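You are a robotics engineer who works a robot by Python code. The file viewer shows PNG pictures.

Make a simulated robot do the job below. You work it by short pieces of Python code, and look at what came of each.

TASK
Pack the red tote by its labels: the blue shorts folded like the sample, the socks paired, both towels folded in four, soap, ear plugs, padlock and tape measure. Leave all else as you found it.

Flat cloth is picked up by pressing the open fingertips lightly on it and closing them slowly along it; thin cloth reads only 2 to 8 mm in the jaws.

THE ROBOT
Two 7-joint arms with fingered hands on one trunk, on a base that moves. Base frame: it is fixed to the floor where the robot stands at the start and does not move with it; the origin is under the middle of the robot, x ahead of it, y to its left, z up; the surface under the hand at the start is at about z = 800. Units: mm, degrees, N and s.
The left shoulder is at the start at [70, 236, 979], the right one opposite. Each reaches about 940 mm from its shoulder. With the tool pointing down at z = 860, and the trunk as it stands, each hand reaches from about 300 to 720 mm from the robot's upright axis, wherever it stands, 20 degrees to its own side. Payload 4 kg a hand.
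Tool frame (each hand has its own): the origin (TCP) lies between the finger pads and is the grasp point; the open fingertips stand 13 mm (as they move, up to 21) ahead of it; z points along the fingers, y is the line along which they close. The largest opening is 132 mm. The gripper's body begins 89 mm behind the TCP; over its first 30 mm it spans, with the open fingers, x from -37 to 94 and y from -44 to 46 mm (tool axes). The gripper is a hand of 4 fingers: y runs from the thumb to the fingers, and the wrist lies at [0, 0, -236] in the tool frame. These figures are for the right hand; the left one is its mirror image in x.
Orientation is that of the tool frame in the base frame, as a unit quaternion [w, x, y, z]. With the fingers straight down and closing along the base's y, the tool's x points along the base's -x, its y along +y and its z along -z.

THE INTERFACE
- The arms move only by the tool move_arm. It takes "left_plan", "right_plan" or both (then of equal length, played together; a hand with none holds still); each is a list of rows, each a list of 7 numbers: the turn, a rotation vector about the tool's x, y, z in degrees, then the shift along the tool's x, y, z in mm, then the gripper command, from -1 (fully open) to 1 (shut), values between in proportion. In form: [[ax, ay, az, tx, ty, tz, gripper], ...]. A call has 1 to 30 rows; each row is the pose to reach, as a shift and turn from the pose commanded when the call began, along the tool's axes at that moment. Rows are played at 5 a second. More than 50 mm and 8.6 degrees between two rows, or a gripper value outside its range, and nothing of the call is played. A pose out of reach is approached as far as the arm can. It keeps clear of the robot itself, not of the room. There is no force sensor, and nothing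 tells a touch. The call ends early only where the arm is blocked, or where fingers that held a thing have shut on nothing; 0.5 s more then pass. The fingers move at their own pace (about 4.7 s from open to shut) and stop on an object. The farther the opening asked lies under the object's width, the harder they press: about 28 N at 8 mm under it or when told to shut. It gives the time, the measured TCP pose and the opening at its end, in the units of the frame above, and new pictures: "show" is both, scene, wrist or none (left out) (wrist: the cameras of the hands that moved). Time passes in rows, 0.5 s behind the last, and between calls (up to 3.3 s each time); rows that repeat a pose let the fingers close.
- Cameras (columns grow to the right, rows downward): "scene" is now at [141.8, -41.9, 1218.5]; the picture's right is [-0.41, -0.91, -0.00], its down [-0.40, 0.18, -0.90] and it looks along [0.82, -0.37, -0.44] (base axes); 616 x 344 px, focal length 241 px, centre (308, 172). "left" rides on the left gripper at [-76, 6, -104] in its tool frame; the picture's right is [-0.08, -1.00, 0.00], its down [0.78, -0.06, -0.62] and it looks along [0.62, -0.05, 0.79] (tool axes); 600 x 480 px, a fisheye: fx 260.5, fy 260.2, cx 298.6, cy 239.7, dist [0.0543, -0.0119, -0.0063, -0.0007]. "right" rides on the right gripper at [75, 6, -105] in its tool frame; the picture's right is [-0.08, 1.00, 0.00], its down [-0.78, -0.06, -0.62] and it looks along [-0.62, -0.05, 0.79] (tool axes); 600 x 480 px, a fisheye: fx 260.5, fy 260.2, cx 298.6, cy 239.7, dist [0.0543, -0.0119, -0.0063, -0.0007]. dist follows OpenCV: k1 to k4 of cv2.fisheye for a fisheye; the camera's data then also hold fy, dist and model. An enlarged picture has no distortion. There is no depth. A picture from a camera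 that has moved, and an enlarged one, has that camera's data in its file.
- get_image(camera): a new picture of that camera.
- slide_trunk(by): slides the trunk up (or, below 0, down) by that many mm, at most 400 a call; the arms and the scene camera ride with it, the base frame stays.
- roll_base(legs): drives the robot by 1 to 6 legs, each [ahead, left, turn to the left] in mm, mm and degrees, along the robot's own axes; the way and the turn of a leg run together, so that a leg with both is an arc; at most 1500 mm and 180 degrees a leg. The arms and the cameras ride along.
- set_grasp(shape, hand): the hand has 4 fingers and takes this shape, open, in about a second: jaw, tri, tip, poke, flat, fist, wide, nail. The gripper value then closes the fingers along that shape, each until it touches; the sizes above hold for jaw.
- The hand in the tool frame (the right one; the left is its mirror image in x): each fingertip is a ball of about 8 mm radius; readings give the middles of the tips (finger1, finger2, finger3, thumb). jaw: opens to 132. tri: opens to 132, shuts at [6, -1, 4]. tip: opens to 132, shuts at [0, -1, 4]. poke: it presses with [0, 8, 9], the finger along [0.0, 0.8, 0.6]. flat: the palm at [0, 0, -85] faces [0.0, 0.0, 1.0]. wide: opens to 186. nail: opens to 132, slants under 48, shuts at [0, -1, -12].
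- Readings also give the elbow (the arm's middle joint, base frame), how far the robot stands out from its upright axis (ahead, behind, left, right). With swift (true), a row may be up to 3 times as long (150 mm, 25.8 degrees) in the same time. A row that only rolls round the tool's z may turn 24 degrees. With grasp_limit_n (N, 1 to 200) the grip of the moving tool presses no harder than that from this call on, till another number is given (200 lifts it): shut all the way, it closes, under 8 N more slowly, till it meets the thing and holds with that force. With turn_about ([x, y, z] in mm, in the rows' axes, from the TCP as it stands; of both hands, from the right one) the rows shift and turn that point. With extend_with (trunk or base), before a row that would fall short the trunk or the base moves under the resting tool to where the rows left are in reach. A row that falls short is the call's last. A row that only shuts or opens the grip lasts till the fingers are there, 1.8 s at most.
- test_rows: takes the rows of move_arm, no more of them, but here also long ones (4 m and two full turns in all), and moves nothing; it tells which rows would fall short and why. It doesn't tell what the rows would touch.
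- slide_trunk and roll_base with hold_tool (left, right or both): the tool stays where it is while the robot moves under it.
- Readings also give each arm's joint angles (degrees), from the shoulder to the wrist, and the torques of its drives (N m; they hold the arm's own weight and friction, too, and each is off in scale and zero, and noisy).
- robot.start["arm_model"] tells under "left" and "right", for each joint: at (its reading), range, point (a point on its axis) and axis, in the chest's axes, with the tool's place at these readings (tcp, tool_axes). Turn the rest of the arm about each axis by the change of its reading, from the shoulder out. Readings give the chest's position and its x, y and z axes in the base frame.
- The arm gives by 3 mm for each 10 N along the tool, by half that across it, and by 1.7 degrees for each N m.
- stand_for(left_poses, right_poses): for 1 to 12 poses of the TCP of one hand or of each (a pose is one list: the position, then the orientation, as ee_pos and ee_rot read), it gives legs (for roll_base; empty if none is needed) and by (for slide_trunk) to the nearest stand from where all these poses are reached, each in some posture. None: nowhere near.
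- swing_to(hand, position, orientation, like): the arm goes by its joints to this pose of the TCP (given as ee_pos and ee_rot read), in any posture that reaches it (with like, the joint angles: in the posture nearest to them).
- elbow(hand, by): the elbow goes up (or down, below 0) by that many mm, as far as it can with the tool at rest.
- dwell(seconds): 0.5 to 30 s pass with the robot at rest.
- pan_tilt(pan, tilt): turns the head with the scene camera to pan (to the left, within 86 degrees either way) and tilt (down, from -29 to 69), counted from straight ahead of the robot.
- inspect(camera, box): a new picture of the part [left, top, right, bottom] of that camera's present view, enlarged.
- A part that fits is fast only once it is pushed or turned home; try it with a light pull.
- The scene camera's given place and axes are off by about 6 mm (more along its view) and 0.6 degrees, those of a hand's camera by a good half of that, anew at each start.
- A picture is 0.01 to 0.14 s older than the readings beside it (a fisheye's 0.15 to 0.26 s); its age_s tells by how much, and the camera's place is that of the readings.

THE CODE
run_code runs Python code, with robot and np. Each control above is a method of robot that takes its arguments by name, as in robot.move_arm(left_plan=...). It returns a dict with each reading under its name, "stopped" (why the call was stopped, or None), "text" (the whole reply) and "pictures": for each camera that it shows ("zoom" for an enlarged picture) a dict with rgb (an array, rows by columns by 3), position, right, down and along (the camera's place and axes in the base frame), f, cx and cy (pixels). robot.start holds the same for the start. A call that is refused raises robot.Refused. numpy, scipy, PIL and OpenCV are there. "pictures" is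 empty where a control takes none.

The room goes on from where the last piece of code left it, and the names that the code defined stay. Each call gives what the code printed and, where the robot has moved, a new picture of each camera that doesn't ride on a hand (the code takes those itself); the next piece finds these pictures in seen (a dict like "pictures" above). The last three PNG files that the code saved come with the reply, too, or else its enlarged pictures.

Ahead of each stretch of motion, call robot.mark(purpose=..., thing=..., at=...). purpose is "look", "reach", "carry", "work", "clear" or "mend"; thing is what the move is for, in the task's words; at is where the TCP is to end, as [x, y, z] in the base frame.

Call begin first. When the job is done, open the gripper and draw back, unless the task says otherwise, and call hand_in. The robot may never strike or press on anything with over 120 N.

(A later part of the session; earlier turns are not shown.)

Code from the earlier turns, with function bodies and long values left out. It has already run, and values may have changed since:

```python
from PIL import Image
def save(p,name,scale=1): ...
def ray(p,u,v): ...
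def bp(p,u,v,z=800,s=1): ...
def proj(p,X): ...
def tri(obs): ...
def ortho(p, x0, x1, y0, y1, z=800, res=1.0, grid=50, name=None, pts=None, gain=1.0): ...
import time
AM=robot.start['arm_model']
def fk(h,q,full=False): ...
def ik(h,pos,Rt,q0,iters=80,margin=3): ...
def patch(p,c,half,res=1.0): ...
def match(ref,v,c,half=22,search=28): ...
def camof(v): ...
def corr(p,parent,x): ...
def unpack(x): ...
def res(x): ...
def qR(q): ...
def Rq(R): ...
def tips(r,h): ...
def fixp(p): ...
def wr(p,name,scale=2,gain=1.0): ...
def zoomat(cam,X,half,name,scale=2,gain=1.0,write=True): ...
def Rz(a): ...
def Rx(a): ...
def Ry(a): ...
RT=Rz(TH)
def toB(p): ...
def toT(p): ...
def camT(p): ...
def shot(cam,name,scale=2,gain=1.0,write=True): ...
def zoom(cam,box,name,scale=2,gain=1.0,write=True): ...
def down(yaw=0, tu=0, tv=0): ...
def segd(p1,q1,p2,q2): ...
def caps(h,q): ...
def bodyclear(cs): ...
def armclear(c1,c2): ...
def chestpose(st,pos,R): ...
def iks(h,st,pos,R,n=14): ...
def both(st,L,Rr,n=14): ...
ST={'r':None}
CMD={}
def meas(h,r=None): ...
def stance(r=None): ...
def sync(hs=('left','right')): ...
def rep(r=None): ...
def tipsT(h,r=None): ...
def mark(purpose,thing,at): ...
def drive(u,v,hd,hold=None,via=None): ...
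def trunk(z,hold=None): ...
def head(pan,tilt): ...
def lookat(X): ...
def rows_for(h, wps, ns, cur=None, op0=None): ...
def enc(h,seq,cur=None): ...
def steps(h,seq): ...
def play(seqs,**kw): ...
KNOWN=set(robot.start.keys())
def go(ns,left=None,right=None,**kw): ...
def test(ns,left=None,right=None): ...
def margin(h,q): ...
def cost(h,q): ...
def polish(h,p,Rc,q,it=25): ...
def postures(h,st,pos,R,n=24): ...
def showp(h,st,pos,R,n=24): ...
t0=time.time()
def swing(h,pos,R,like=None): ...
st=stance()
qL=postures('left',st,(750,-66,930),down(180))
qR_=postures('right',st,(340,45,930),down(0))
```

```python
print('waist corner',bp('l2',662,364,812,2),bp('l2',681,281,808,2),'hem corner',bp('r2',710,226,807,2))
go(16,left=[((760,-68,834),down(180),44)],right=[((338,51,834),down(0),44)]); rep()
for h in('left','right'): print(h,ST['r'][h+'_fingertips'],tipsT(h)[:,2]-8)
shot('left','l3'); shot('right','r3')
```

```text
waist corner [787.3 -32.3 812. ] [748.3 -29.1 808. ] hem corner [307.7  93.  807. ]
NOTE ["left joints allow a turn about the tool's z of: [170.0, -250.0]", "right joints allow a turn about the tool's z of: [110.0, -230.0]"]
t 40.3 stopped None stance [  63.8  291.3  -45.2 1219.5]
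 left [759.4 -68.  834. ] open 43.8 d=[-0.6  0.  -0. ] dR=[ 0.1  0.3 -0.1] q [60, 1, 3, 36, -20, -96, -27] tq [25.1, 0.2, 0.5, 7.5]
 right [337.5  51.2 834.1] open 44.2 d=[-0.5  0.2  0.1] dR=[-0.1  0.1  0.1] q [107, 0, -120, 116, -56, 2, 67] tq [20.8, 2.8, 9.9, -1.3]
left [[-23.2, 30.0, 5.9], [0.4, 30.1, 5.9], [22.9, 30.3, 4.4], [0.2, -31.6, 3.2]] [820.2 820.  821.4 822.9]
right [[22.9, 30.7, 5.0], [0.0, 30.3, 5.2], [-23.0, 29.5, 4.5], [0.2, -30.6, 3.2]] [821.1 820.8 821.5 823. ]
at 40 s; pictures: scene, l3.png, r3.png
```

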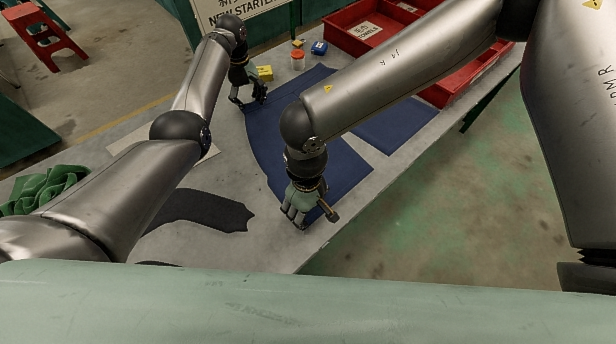

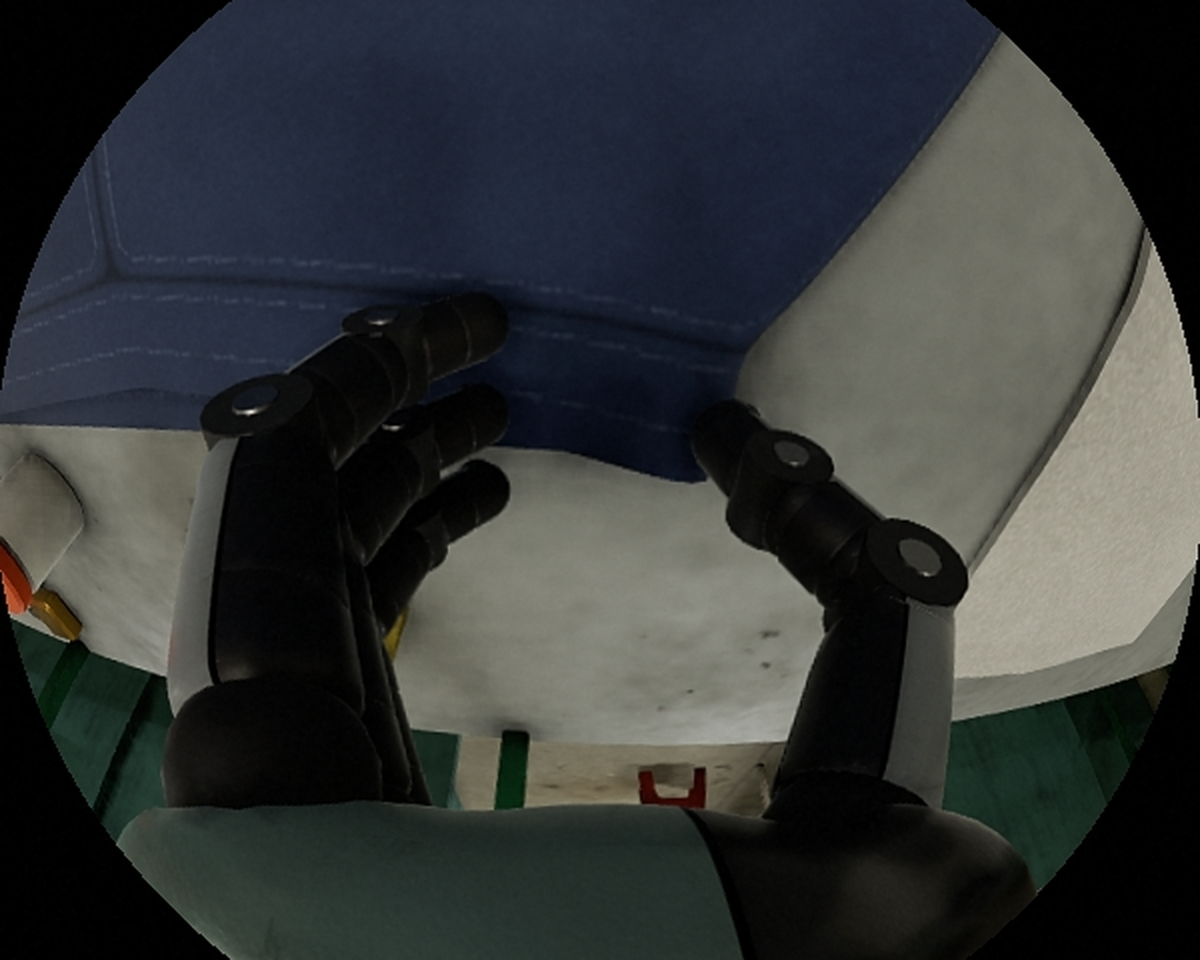

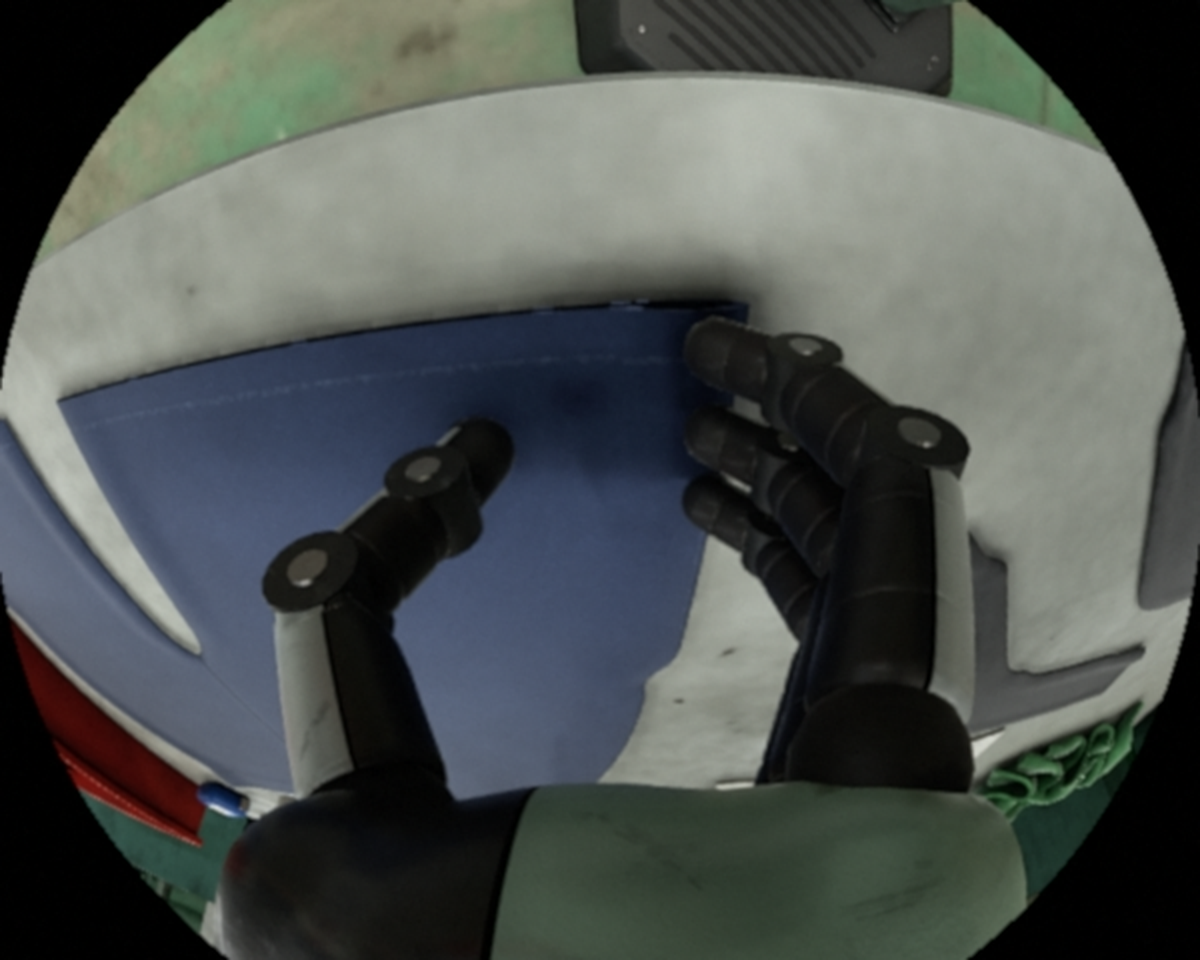

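```python
print('L waist corner',tri([('l2',662,364,2),('l3',703,483,2)]))
print('L seam',tri([('l2',254,227,2),('l3',112,274,2)]))
print('L stain',tri([('l2',724,511,2),('l3',769,634,2)]),tri([('l2',724,543,2),('l3',766,665,2)]))
print('R hem corner',tri([('r2',710,226,2),('r3',748,306,2)]))
print('R hem inner',tri([('r2',179,306,2),('r3',60,402,2)]))
print('R stain',tri([('r2',329,213,2),('r3',191,291,2)]),tri([('r2',714,516,2),('r3',728,652,2)]))
ortho('l3',680,860,-200,40,z=807,res=0.4,grid=20,name='oa',gain=1.5,pts=tipsT('left'))
ortho('r3',260,440,-80,160,z=806,res=0.4,grid=20,name='ob',gain=1.5,pts=tipsT('right'))
```

```text
L waist corner (array([786.7, -33.2, 814. ]), [0.7, 0.7])
L seam (array([ 727. , -229.8,  801.7]), [0.8, 0.8])
L stain (array([886.2,  23.2, 798.3]), [0.2, 0.2]) (array([911.8,  29.7, 799.8]), [0.5, 0.5])
R hem corner (array([307.4,  91.6, 810.2]), [0.9, 0.9])
R hem inner (array([ 307.1, -192.5,  798.6]), [1.0, 1.0])
R stain (array([281.5, -77.1, 802.2]), [0.7, 0.7]) (array([479.8, 101.1, 801.6]), [0.9, 0.9])
at 40 s; pictures: oa.png, ob.png
```

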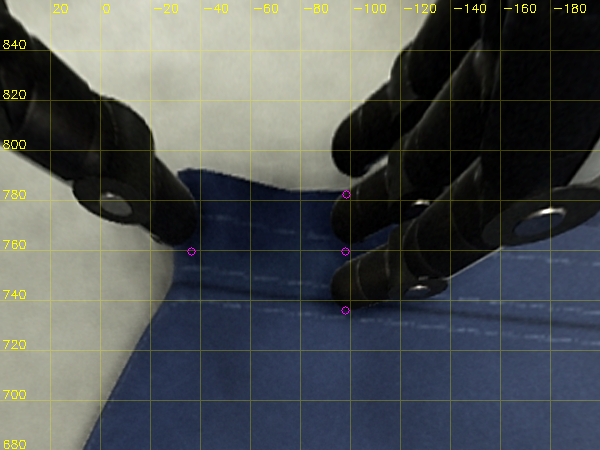

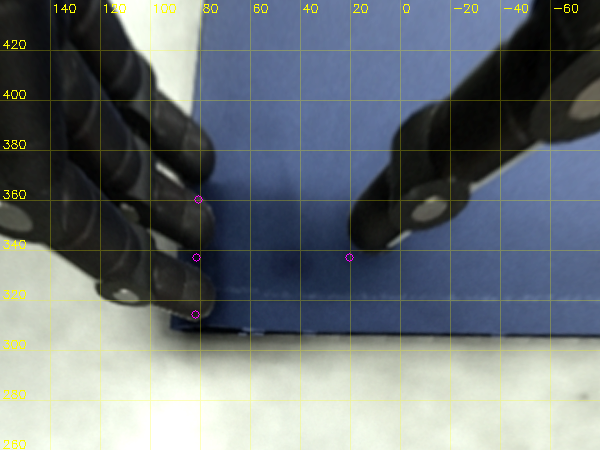

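```python
KNOWN|={"left joints allow a turn about the tool's z of","right joints allow a turn about the tool's z of"}
def jac(h,r=None):
    r=r or ST['r']; p,R,pts,axs=fk(h,r[h+'_joint angles'],True); return np.cross(axs,p-pts).T/1000
def push(h,ref):
    # upward force on the tips, from the change of the drive torques
    dt=np.array(ST['r'][h+'_joint torques'])-np.array(ref[h+'_joint torques']); j=jac(h)[2]
    return round(float(-(j@dt)/(j@j)),1)
RLp=down(180,tv=-2); RRp=down(0,tv=2)
go(4,left=[((757,-68,818),RLp)],right=[((338,51,818),RRp)]); ref=ST['r']; rep()
for z in(814,811):
    go(1,left=[((757,-68,z),RLp)],right=[((338,51,z),RRp)]); rep()
    for h in('left','right'): print(h,push(h,ref),ST['r'][h+'_fingertips'],tipsT(h)[:,2]-8)
```

```text
t 41.6 stopped None stance [  63.8  291.3  -45.2 1219.5]
 left [757.  -67.9 818.6] open 45.0 d=[0.  0.1 0.6] dR=[ 0.2  0.1 -0.1] q [57, 1, 4, 38, -21, -94, -27] tq [23.7, -0.0, 0.0, 7.4]
 right [338.   50.9 818. ] open 44.2 d=[ 0.  -0.1 -0. ] dR=[-0.   0.1  0.2] q [104, 2, -122, 115, -54, 2, 64] tq [20.4, 2.5, 9.0, -0.8]
t 42.3 stopped None stance [  63.8  291.3  -45.2 1219.9]
 left [756.7 -67.8 817.5] open 43.8 d=[-0.3  0.2  3.5] dR=[ 0.3 -0.  -0.1] q [57, 1, 4, 38, -21, -94, -27] tq [20.5, 0.5, 0.4, 5.4]
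 right [337.9  50.9 816.2] open 44.4 d=[-0.1 -0.1  2.2] dR=[-0.3 -0.1  0.2] q [104, 1, -122, 115, -54, 1, 64] tq [19.0, 1.6, 7.7, -0.5]
left 5.0 [[-23.3, 29.9, 4.9], [-0.4, 30.0, 5.2], [22.9, 30.3, 4.4], [0.2, -31.6, 3.6]] [805.5 805.2 806.  805. ]
right 5.0 [[22.9, 30.7, 5.0], [0.0, 30.3, 5.2], [-23.0, 29.5, 4.5], [0.2, -30.6, 3.2]] [804.1 803.9 804.6 804.1]
t 43.0 stopped None stance [  63.8  291.3  -45.2 1219.5]
 left [756.7 -68.2 817.3] open 43.8 d=[-0.3 -0.2  6.3] dR=[ 0.4 -0.2 -0. ] q [58, 1, 4, 37, -21, -93, -27] tq [18.2, -0.3, 0.5, 4.2]
 right [338.1  51.6 816.3] open 43.8 d=[0.1 0.6 5.3] dR=[-0.5 -0.1  0.2] q [104, 1, -122, 115, -55, 1, 64] tq [16.2, 1.7, 6.0, -0.5]
left 8.4 [[-23.3, 29.9, 4.9], [-0.4, 30.0, 5.2], [22.9, 30.3, 4.4], [0.2, -31.6, 3.6]] [805.2 804.9 805.8 804.8]
right 13.1 [[23.5, 29.3, 5.3], [0.0, 30.3, 5.2], [-23.0, 29.5, 4.5], [0.2, -32.4, 2.9]] [803.7 803.9 804.6 804.6]
at 43 s; pictures: scene
```

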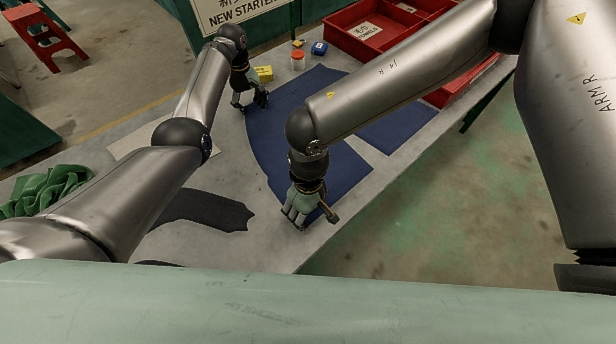

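```python
mark('work','the blue shorts',(757,-68,815))
go([1,10,3],left=[((757,-68,814),RLp,42),((757,-68,814),RLp,0),((757,-68,815),RLp,0)],right=[((338,51,813),RRp,42),((338,51,813),RRp,0),((338,51,814),RRp,0)]); rep()
for h in('left','right'): print(h,push(h,ref),ST['r'][h+'_fingertips'])
shot('left','l4',gain=1.5); shot('right','r4',gain=1.5)
```

```text
t 47.3 stopped None stance [  63.8  291.3  -45.2 1219.5]
 left [756.1 -67.8 817.1] open 6.8 d=[-0.9  0.2  2.1] dR=[ 0. -0. -0.] q [57, 1, 4, 38, -21, -94, -27] tq [21.9, 0.7, 0.3, 6.9]
 right [338.4  51.1 815.8] open 6.4 d=[0.4 0.1 1.8] dR=[-0.   0.   0.2] q [104, 2, -122, 115, -54, 1, 64] tq [18.3, 1.7, 8.2, -0.5]
left 2.4 [[-23.0, 5.9, 3.0], [-0.5, 15.1, 5.1], [23.0, 1.0, 1.5], [-0.7, -5.2, -0.4]]
right 5.4 [[23.0, -1.4, -0.1], [-0.1, 14.3, 4.1], [-22.3, 2.8, 1.9], [-0.1, -2.4, -0.7]]
at 47 s; pictures: scene, l4.png, r4.png
```

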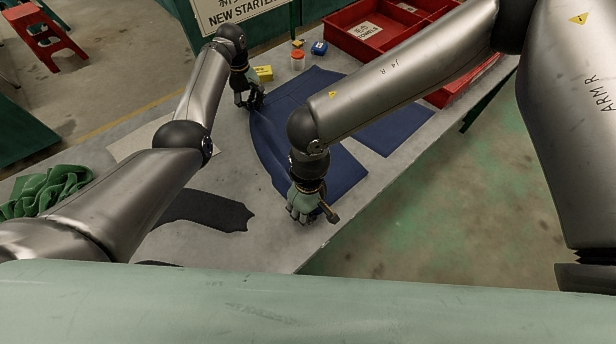

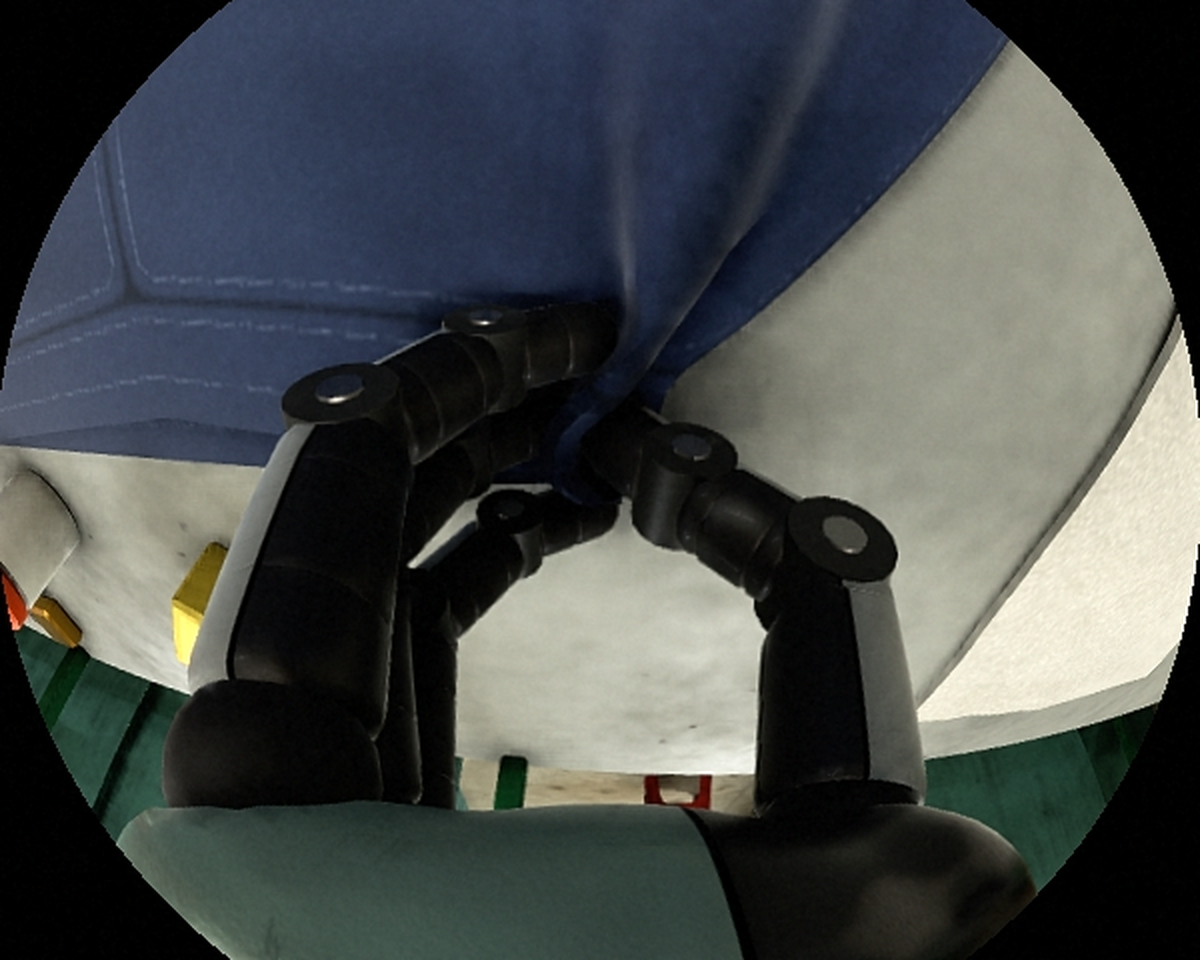

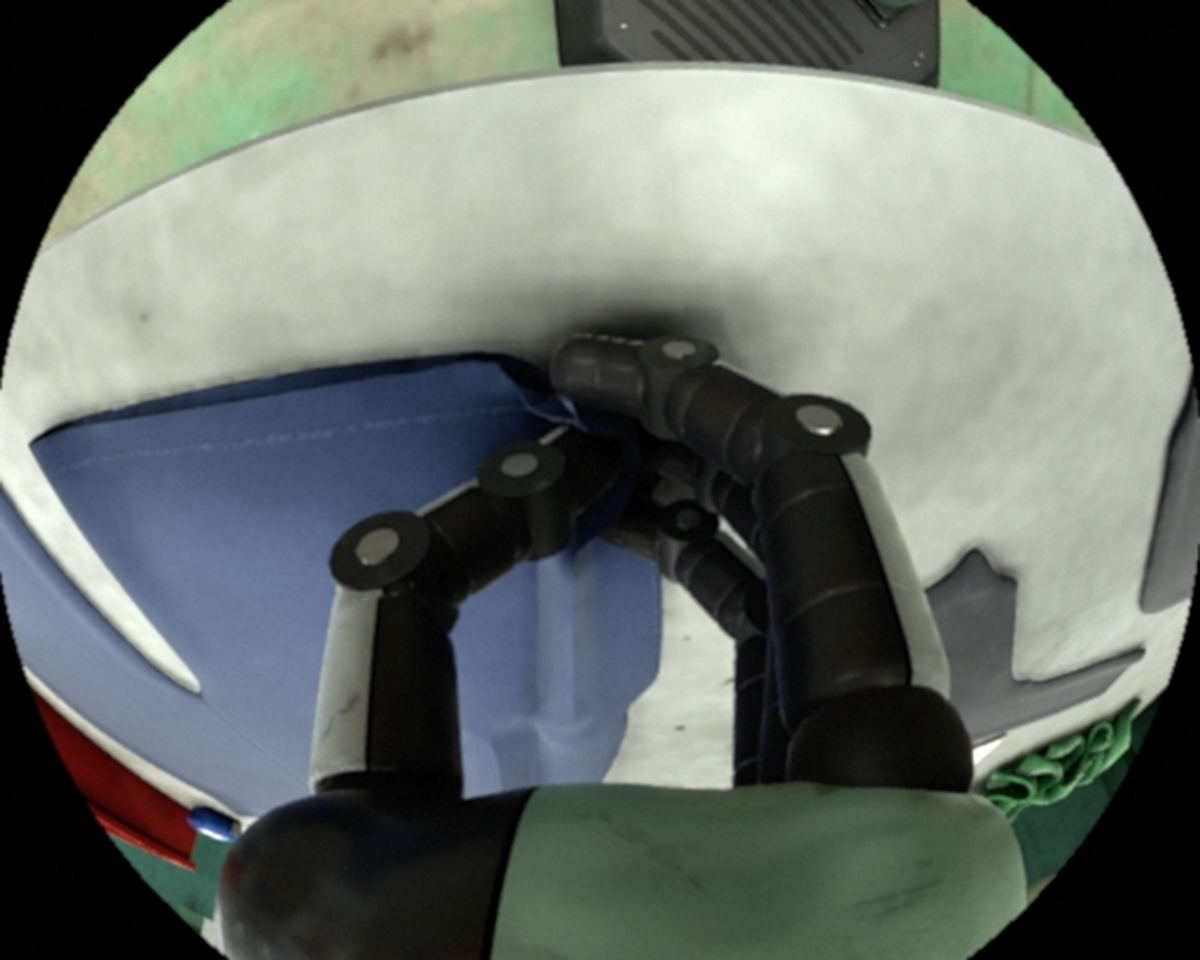

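```python
shot('scene','s6',write=False); ortho('s6',250,1000,-600,250,z=804,res=0.8,name='o_s6',gain=1.3)
Lw=[((757,-76,840),down(180)),((757,-100,890),down(180))]
Rw=[((338,35,845),down(0)),((338,-95,965),down(0))]
r=test([4,10],left=Lw,right=Rw)
if 'short' not in r['text']:
    go([4,10],left=Lw,right=Rw); rep()
    shot('scene','s7',gain=1.3); shot('right','r5',gain=1.5)
```

```text
left max step [6.8 0.7]
right max step [23.9  0.7]
every row is in reach
left fingertips at the last pose, as now bent (base frame): [[740.0, -48.0, 887.0], [764.0, -55.0, 885.0], [786.0, -39.0, 889.0], [762.0, -35.0, 890.0]]
right fingertips at the last pose, as now bent (base frame): [[322.0, -71.0, 965.0], [343.0, -54.0, 960.0], [367.0, -63.0, 963.0], [345.0, -71.0, 966.0]]
t 50.6 stopped None stance [  63.8  291.3  -45.2 1220.5]
 left [ 756.3 -101.6  890. ] open 3.2 d=[-0.7 -1.6 -0. ] dR=[0.  0.1 0.1] q [69, -1, 2, 27, -17, -96, -28] tq [26.4, 1.1, 0.9, 8.6]
 right [337.2 -94.7 965.2] open 0.0 d=[-0.8  0.3  0.2] dR=[ 0.1 -0.2 -0. ] q [123, 20, -120, 114, -61, 21, 46] tq [21.3, 1.5, 8.8, -3.1]
at 51 s; pictures: scene, o_s6.png, s7.png, r5.png
```

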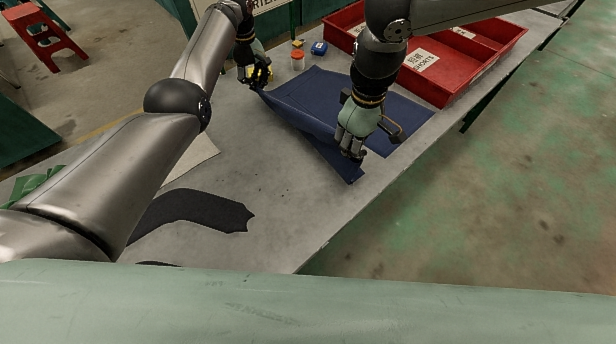

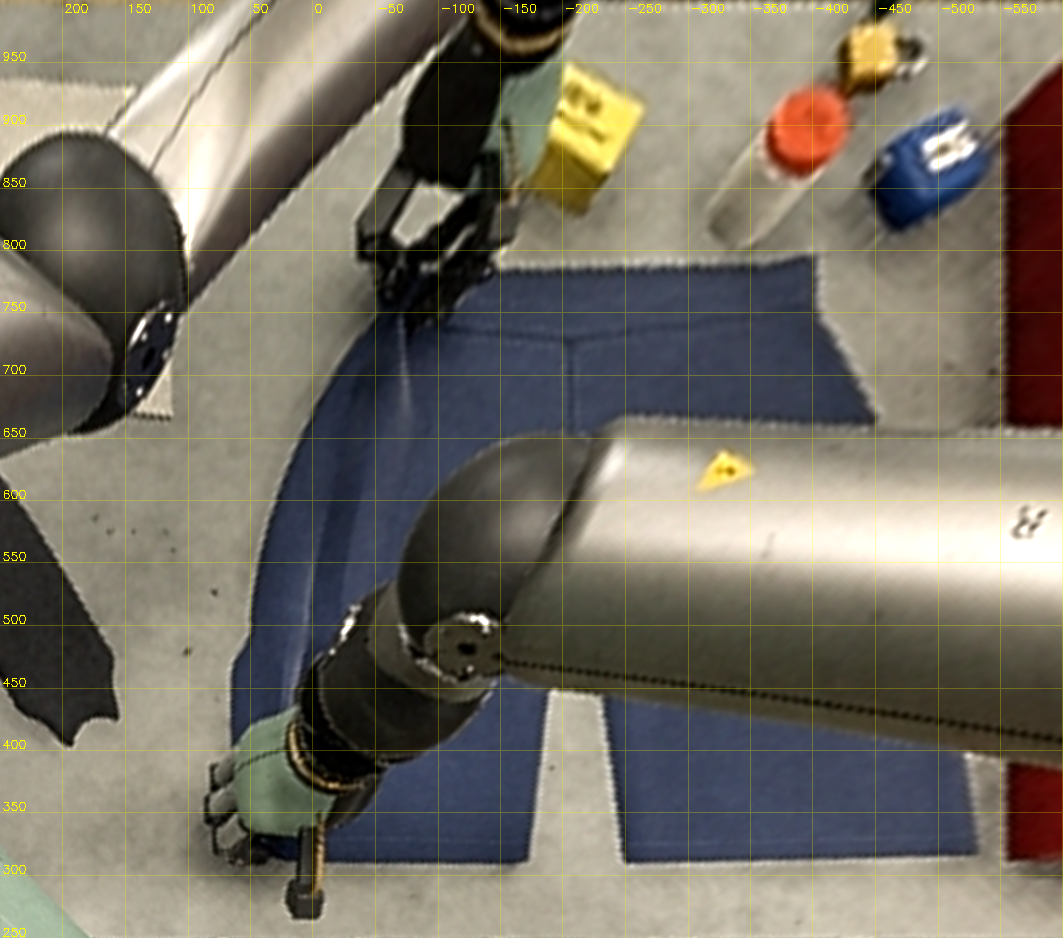

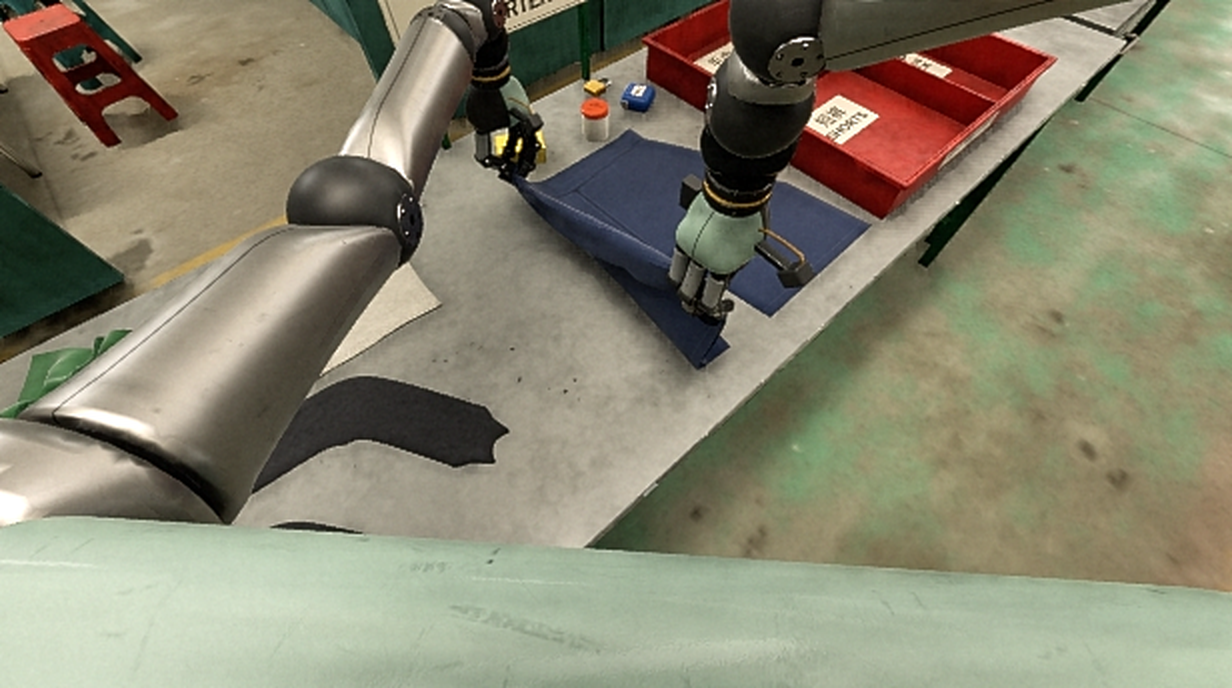

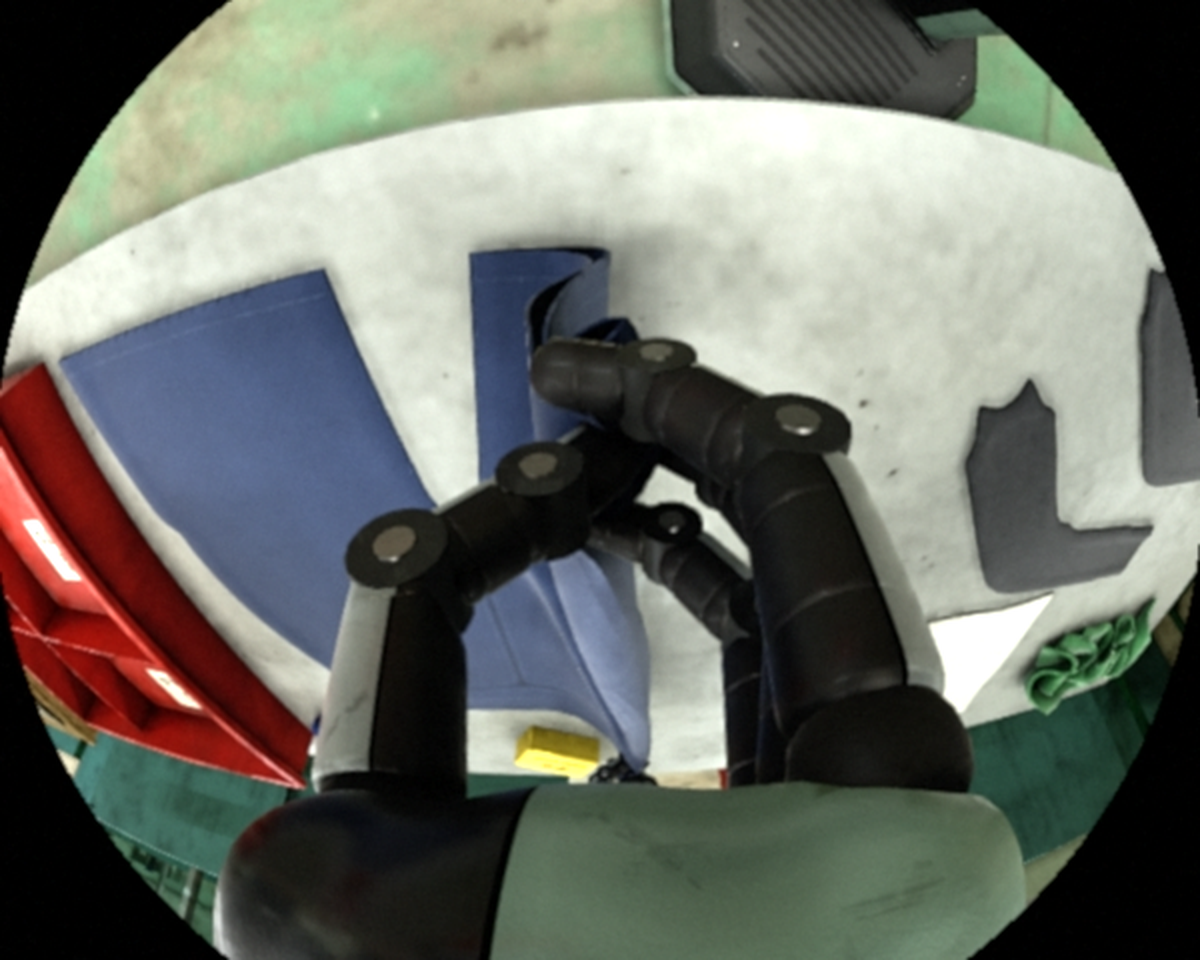

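```python
drive(70,180,-45,hold='both'); rep()
st=stance(); drive(st[0],st[1]-160,st[2]); rep()
shot('scene','s8',gain=1.3); shot('right','r6',gain=1.5); shot('left','l6',gain=1.5)
```

```text
t 54.3 stopped None stance [  73.2  183.1  -44.8 1219.7]
 left [755.9 -98.  889.5] open 3.2 d=[-1.1  2.  -0.5] dR=[-0.1  0.2 -0. ] q [47, 1, 10, 69, -14, -116, -39] tq [22.4, 1.2, -0.1, 8.1]
 right [338.3 -93.7 964.7] open 0.0 d=[ 0.3  1.3 -0.3] dR=[ 0.1 -0.   0.2] q [122, 11, -111, 122, -61, 19, 65] tq [19.6, 3.3, 8.8, -2.7]
t 56.4 stopped None stance [  70.2   25.9  -45.  1219.6]
 left [ 753.  -258.7  889.9] open 3.2 d=[-0.   1.  -0.1] dR=[-0.1  0.2  0.1] q [47, 1, 10, 69, -14, -116, -39] tq [22.0, 1.5, 0.3, 7.6]
 right [ 335.2 -253.6  964.8] open 0.0 d=[ 1.2 -0.4 -0.2] dR=[ 0.2 -0.   0.3] q [122, 11, -111, 122, -61, 19, 65] tq [20.3, 3.5, 9.2, -2.0]
at 57 s; pictures: scene, s8.png, r6.png, l6.png
```

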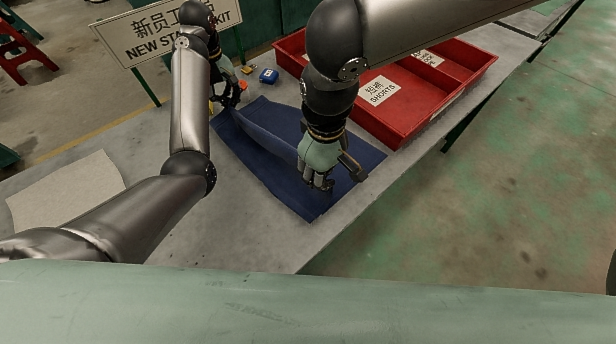

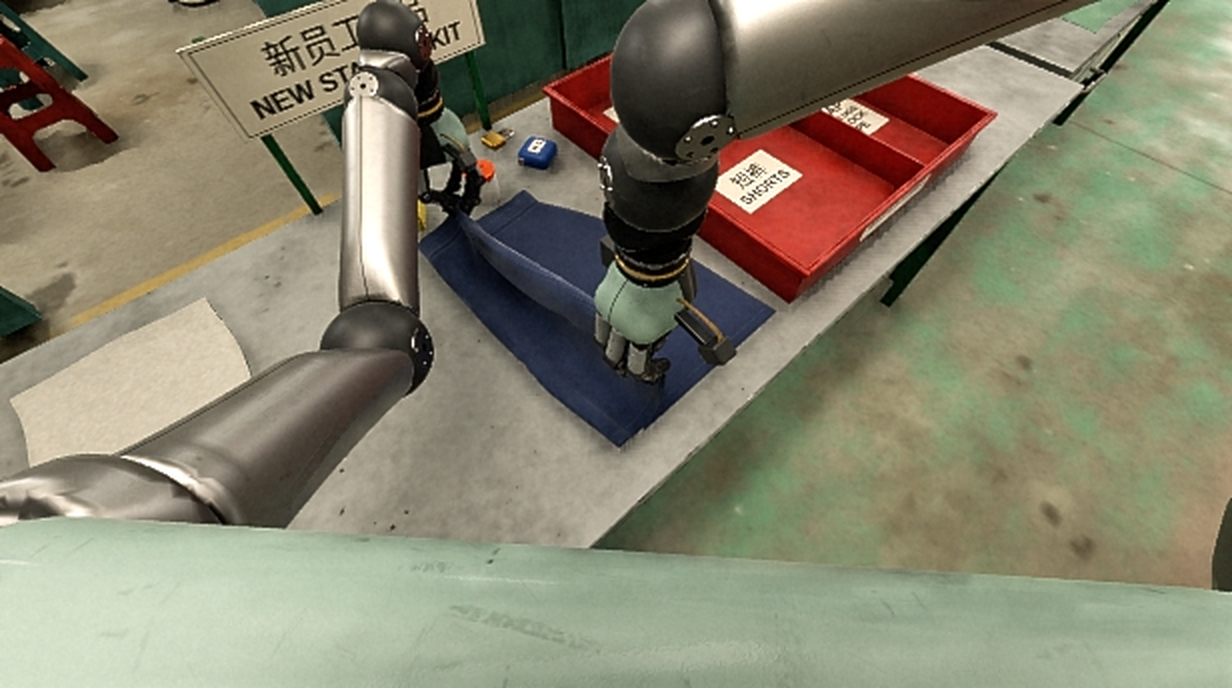

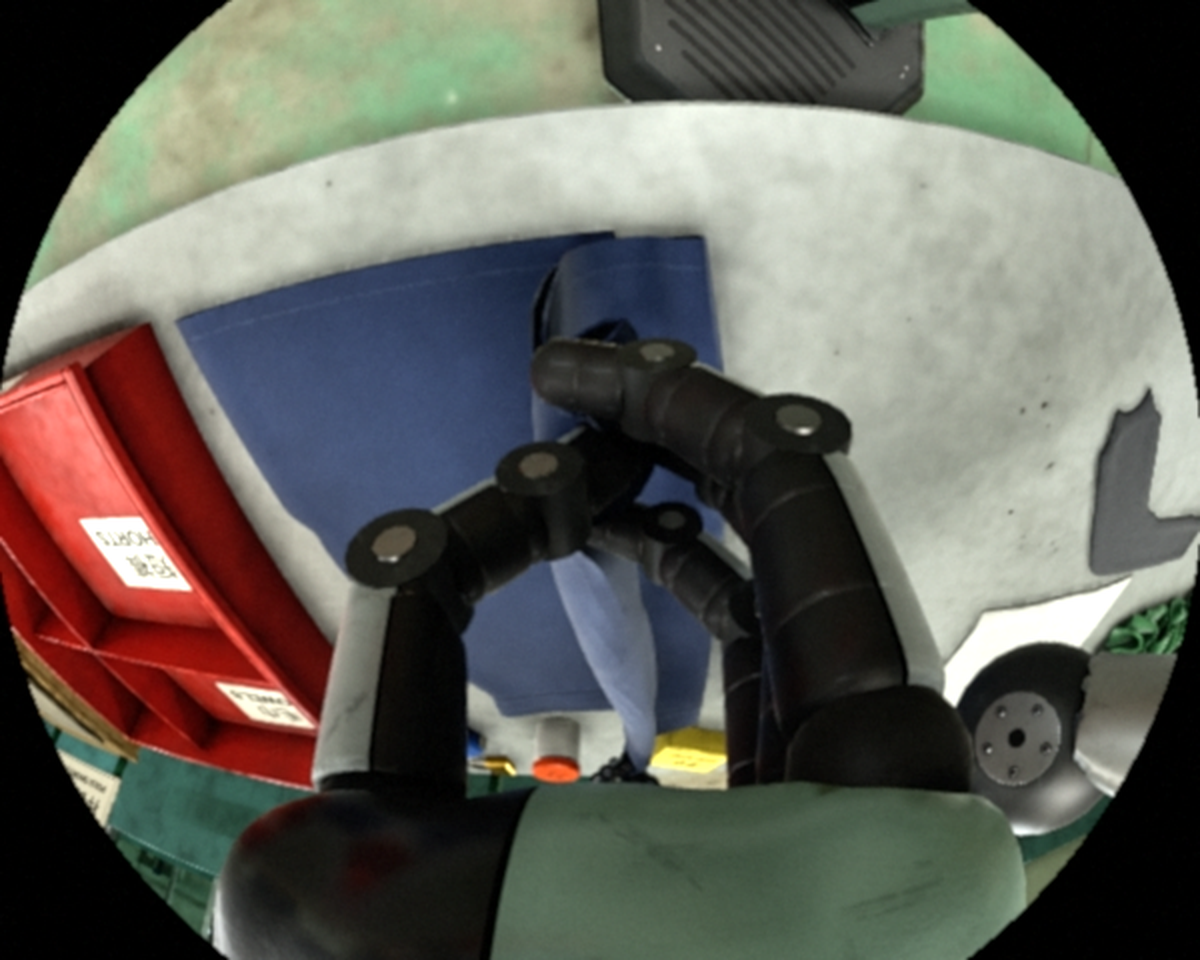

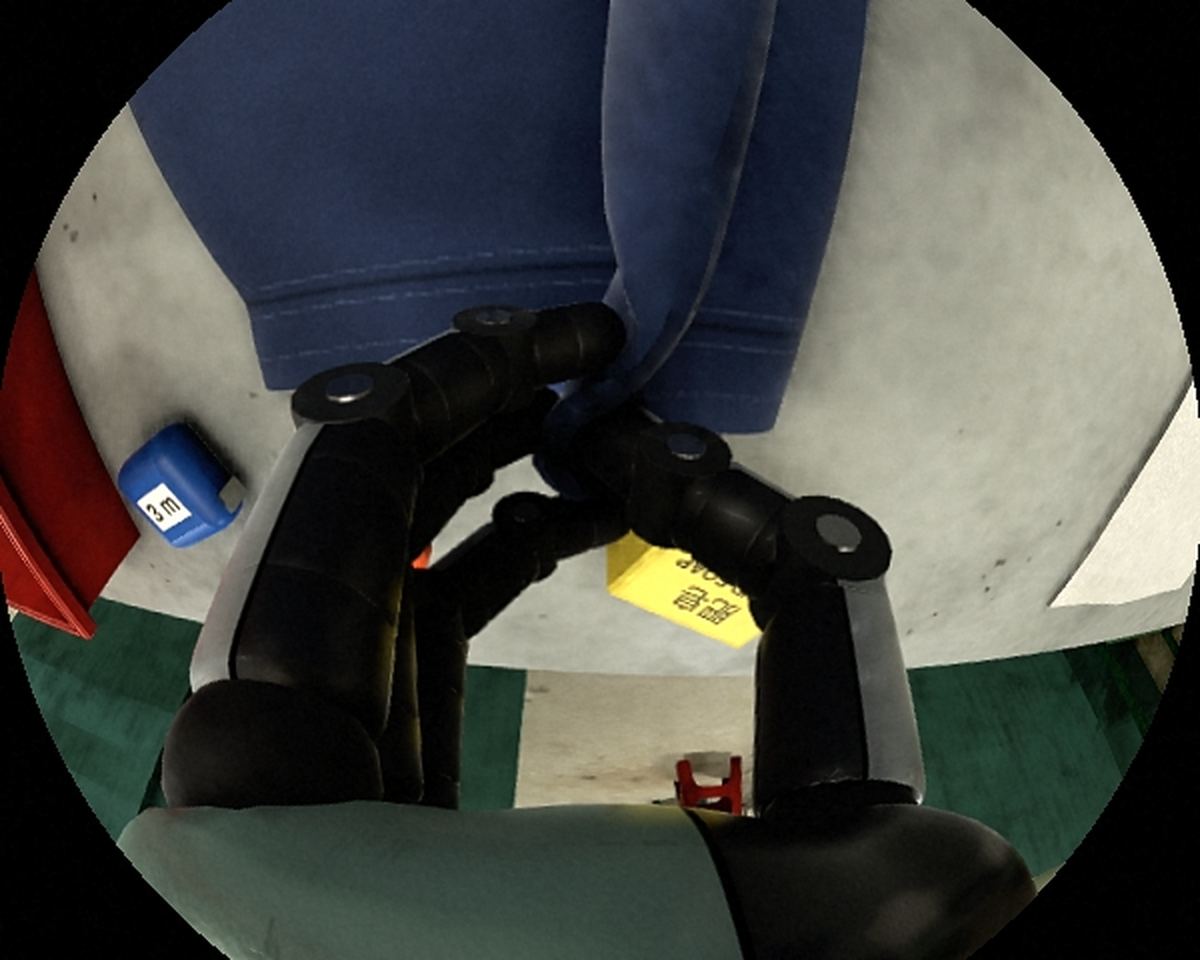

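```python
ortho('r6',250,850,-600,-50,z=804,res=0.7,name='oa',gain=1.5)
print('hem R',bp('r6',177,321,804,2),bp('s8',774,311,804,2),'waist R',bp('l6',266,389,810,2),bp('s8',524,190,810,2),'waist fold',bp('l6',775,430,808,2))
zoomat('scene',(330,-200,810),120,'za',gain=2)
zoom('right',[240,90,400,210],'zb',gain=2)
```

```text
hem R [ 315.6 -526.1  804. ] [ 318.4 -528.9  804. ] waist R [ 792.1 -400.6  810. ] [ 788.5 -399.   810. ] waist fold [ 797.6 -178.8  808. ]
at 57 s; pictures: oa.png, za.png, zb.png
```

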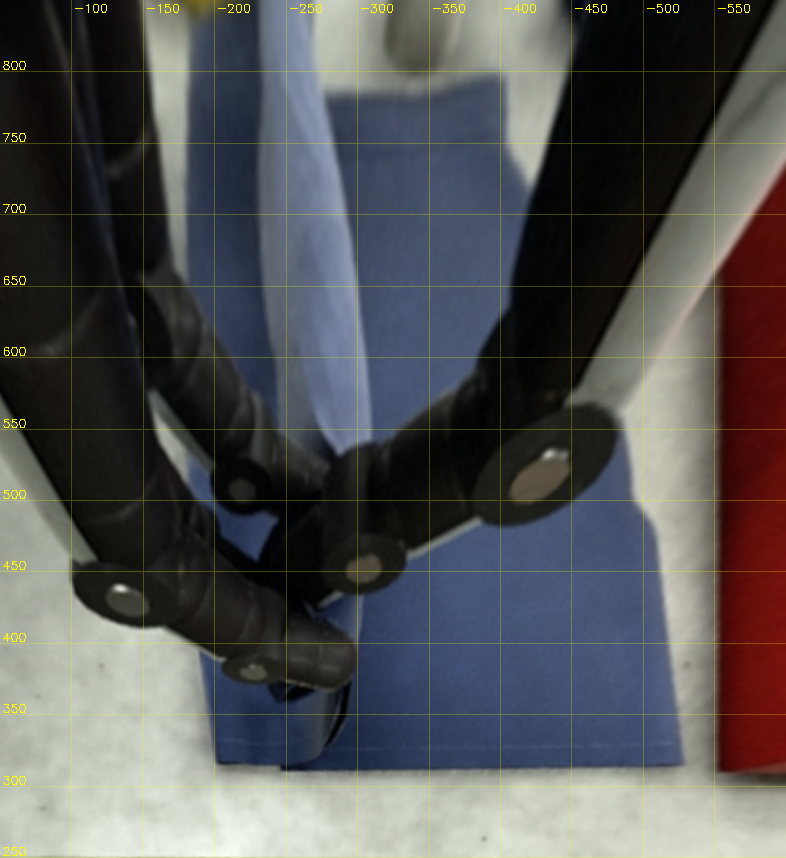

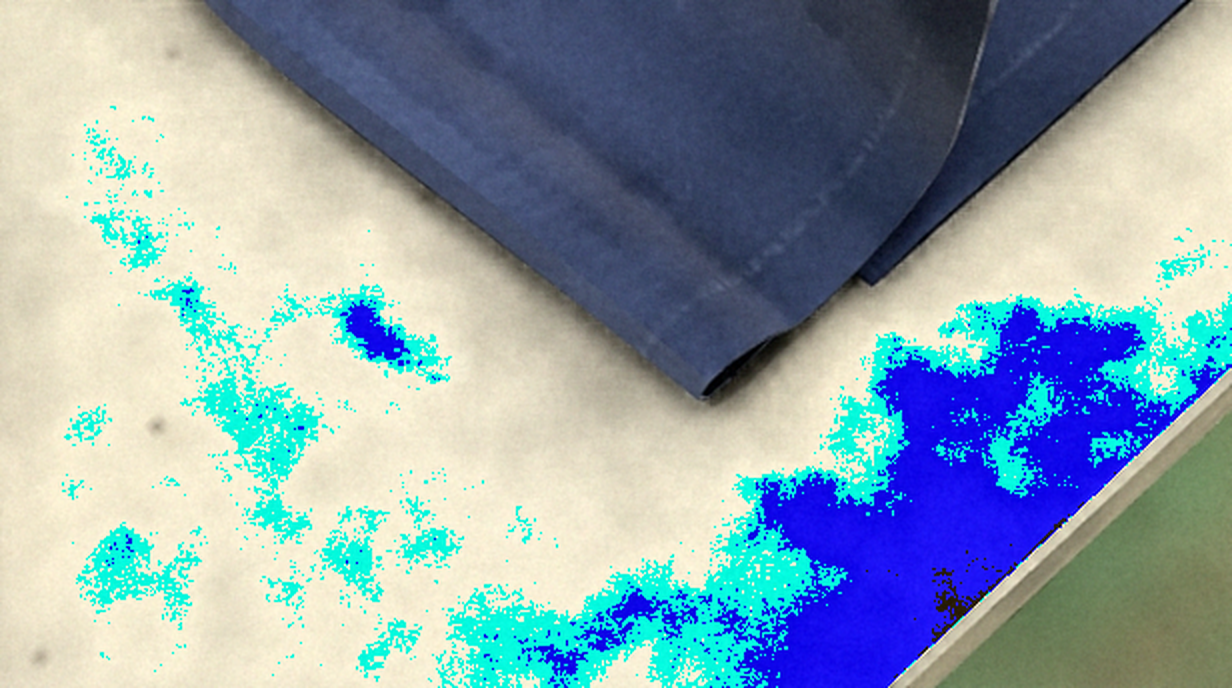

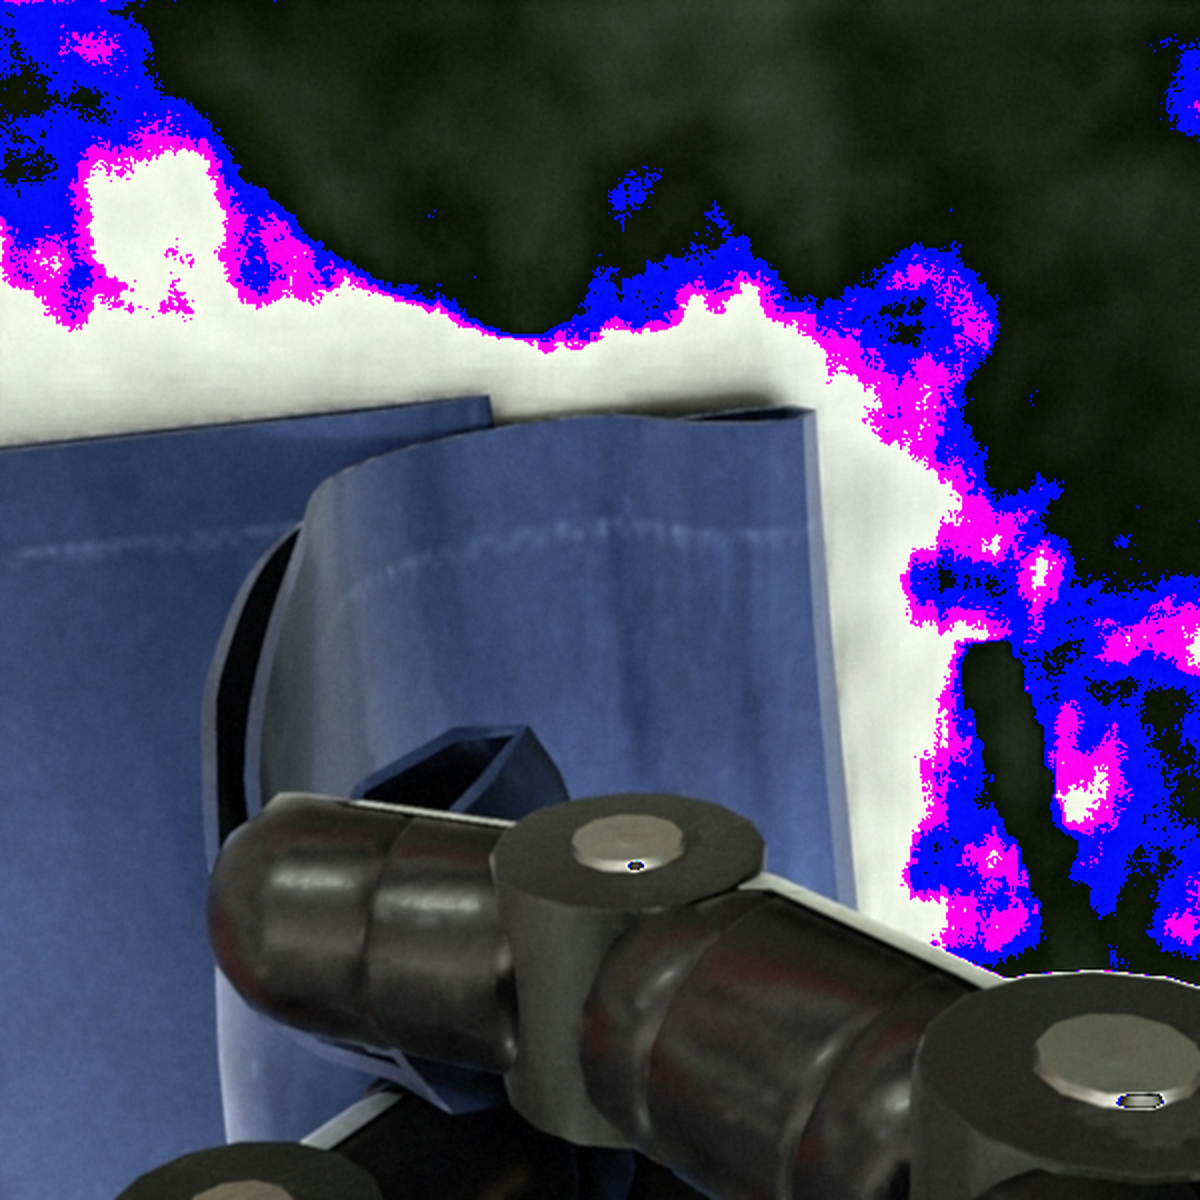

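```python
def wr(p,name,scale=2,gain=1.0):
    a=np.asarray(p['rgb']).astype(float)/255
    im=Image.fromarray(np.clip(255*a**(1/gain),0,255).astype(np.uint8))
    if scale!=1: im=im.resize((int(im.width*scale),int(im.height*scale)),Image.LANCZOS)
    im.save(name+'.png')
Lw=[((757,-305,872),down(180)),((757,-340,828),down(180))]
Rw=[((342,-385,905),down(0)),((344,-465,828),down(0))]
r=test([8,8],left=Lw,right=Rw)
if 'short' not in r['text']:
    mark('work','the blue shorts',(757,-340,828))
    go([8,8],left=Lw,right=Rw); rep()
    shot('scene','s9',gain=1.3); shot('right','r7',gain=1.5); shot('left','l7',gain=1.5)
```

```text
left max step [8. 0.]
right max step [20.5  0. ]
every row is in reach
left fingertips at the last pose, as now bent (base frame): [[760.0, -286.0, 825.0], [783.0, -295.0, 821.0], [805.0, -274.0, 829.0], [782.0, -275.0, 828.0]]
right fingertips at the last pose, as now bent (base frame): [[359.0, -445.0, 828.0], [381.0, -421.0, 820.0], [405.0, -436.0, 826.0], [382.0, -436.0, 829.0]]
t 60.3 stopped None stance [  70.3   26.   -45.  1219.1]
 left [ 756.5 -340.   828.2] open 3.2 d=[-0.5  0.   0.2] dR=[-0.1  0.2 -0. ] q [57, 0, 2, 40, -11, -96, -35] tq [24.0, 1.9, 0.2, 8.2]
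 right [ 347.2 -465.   828.3] open 0.0 d=[3.2 0.  0.3] dR=[ 0.3 -0.1  0.4] q [104, 24, -127, 96, -58, 10, 25] tq [24.4, 2.3, 7.1, -1.5]
at 60 s; pictures: scene, s9.png, r7.png, l7.png
```

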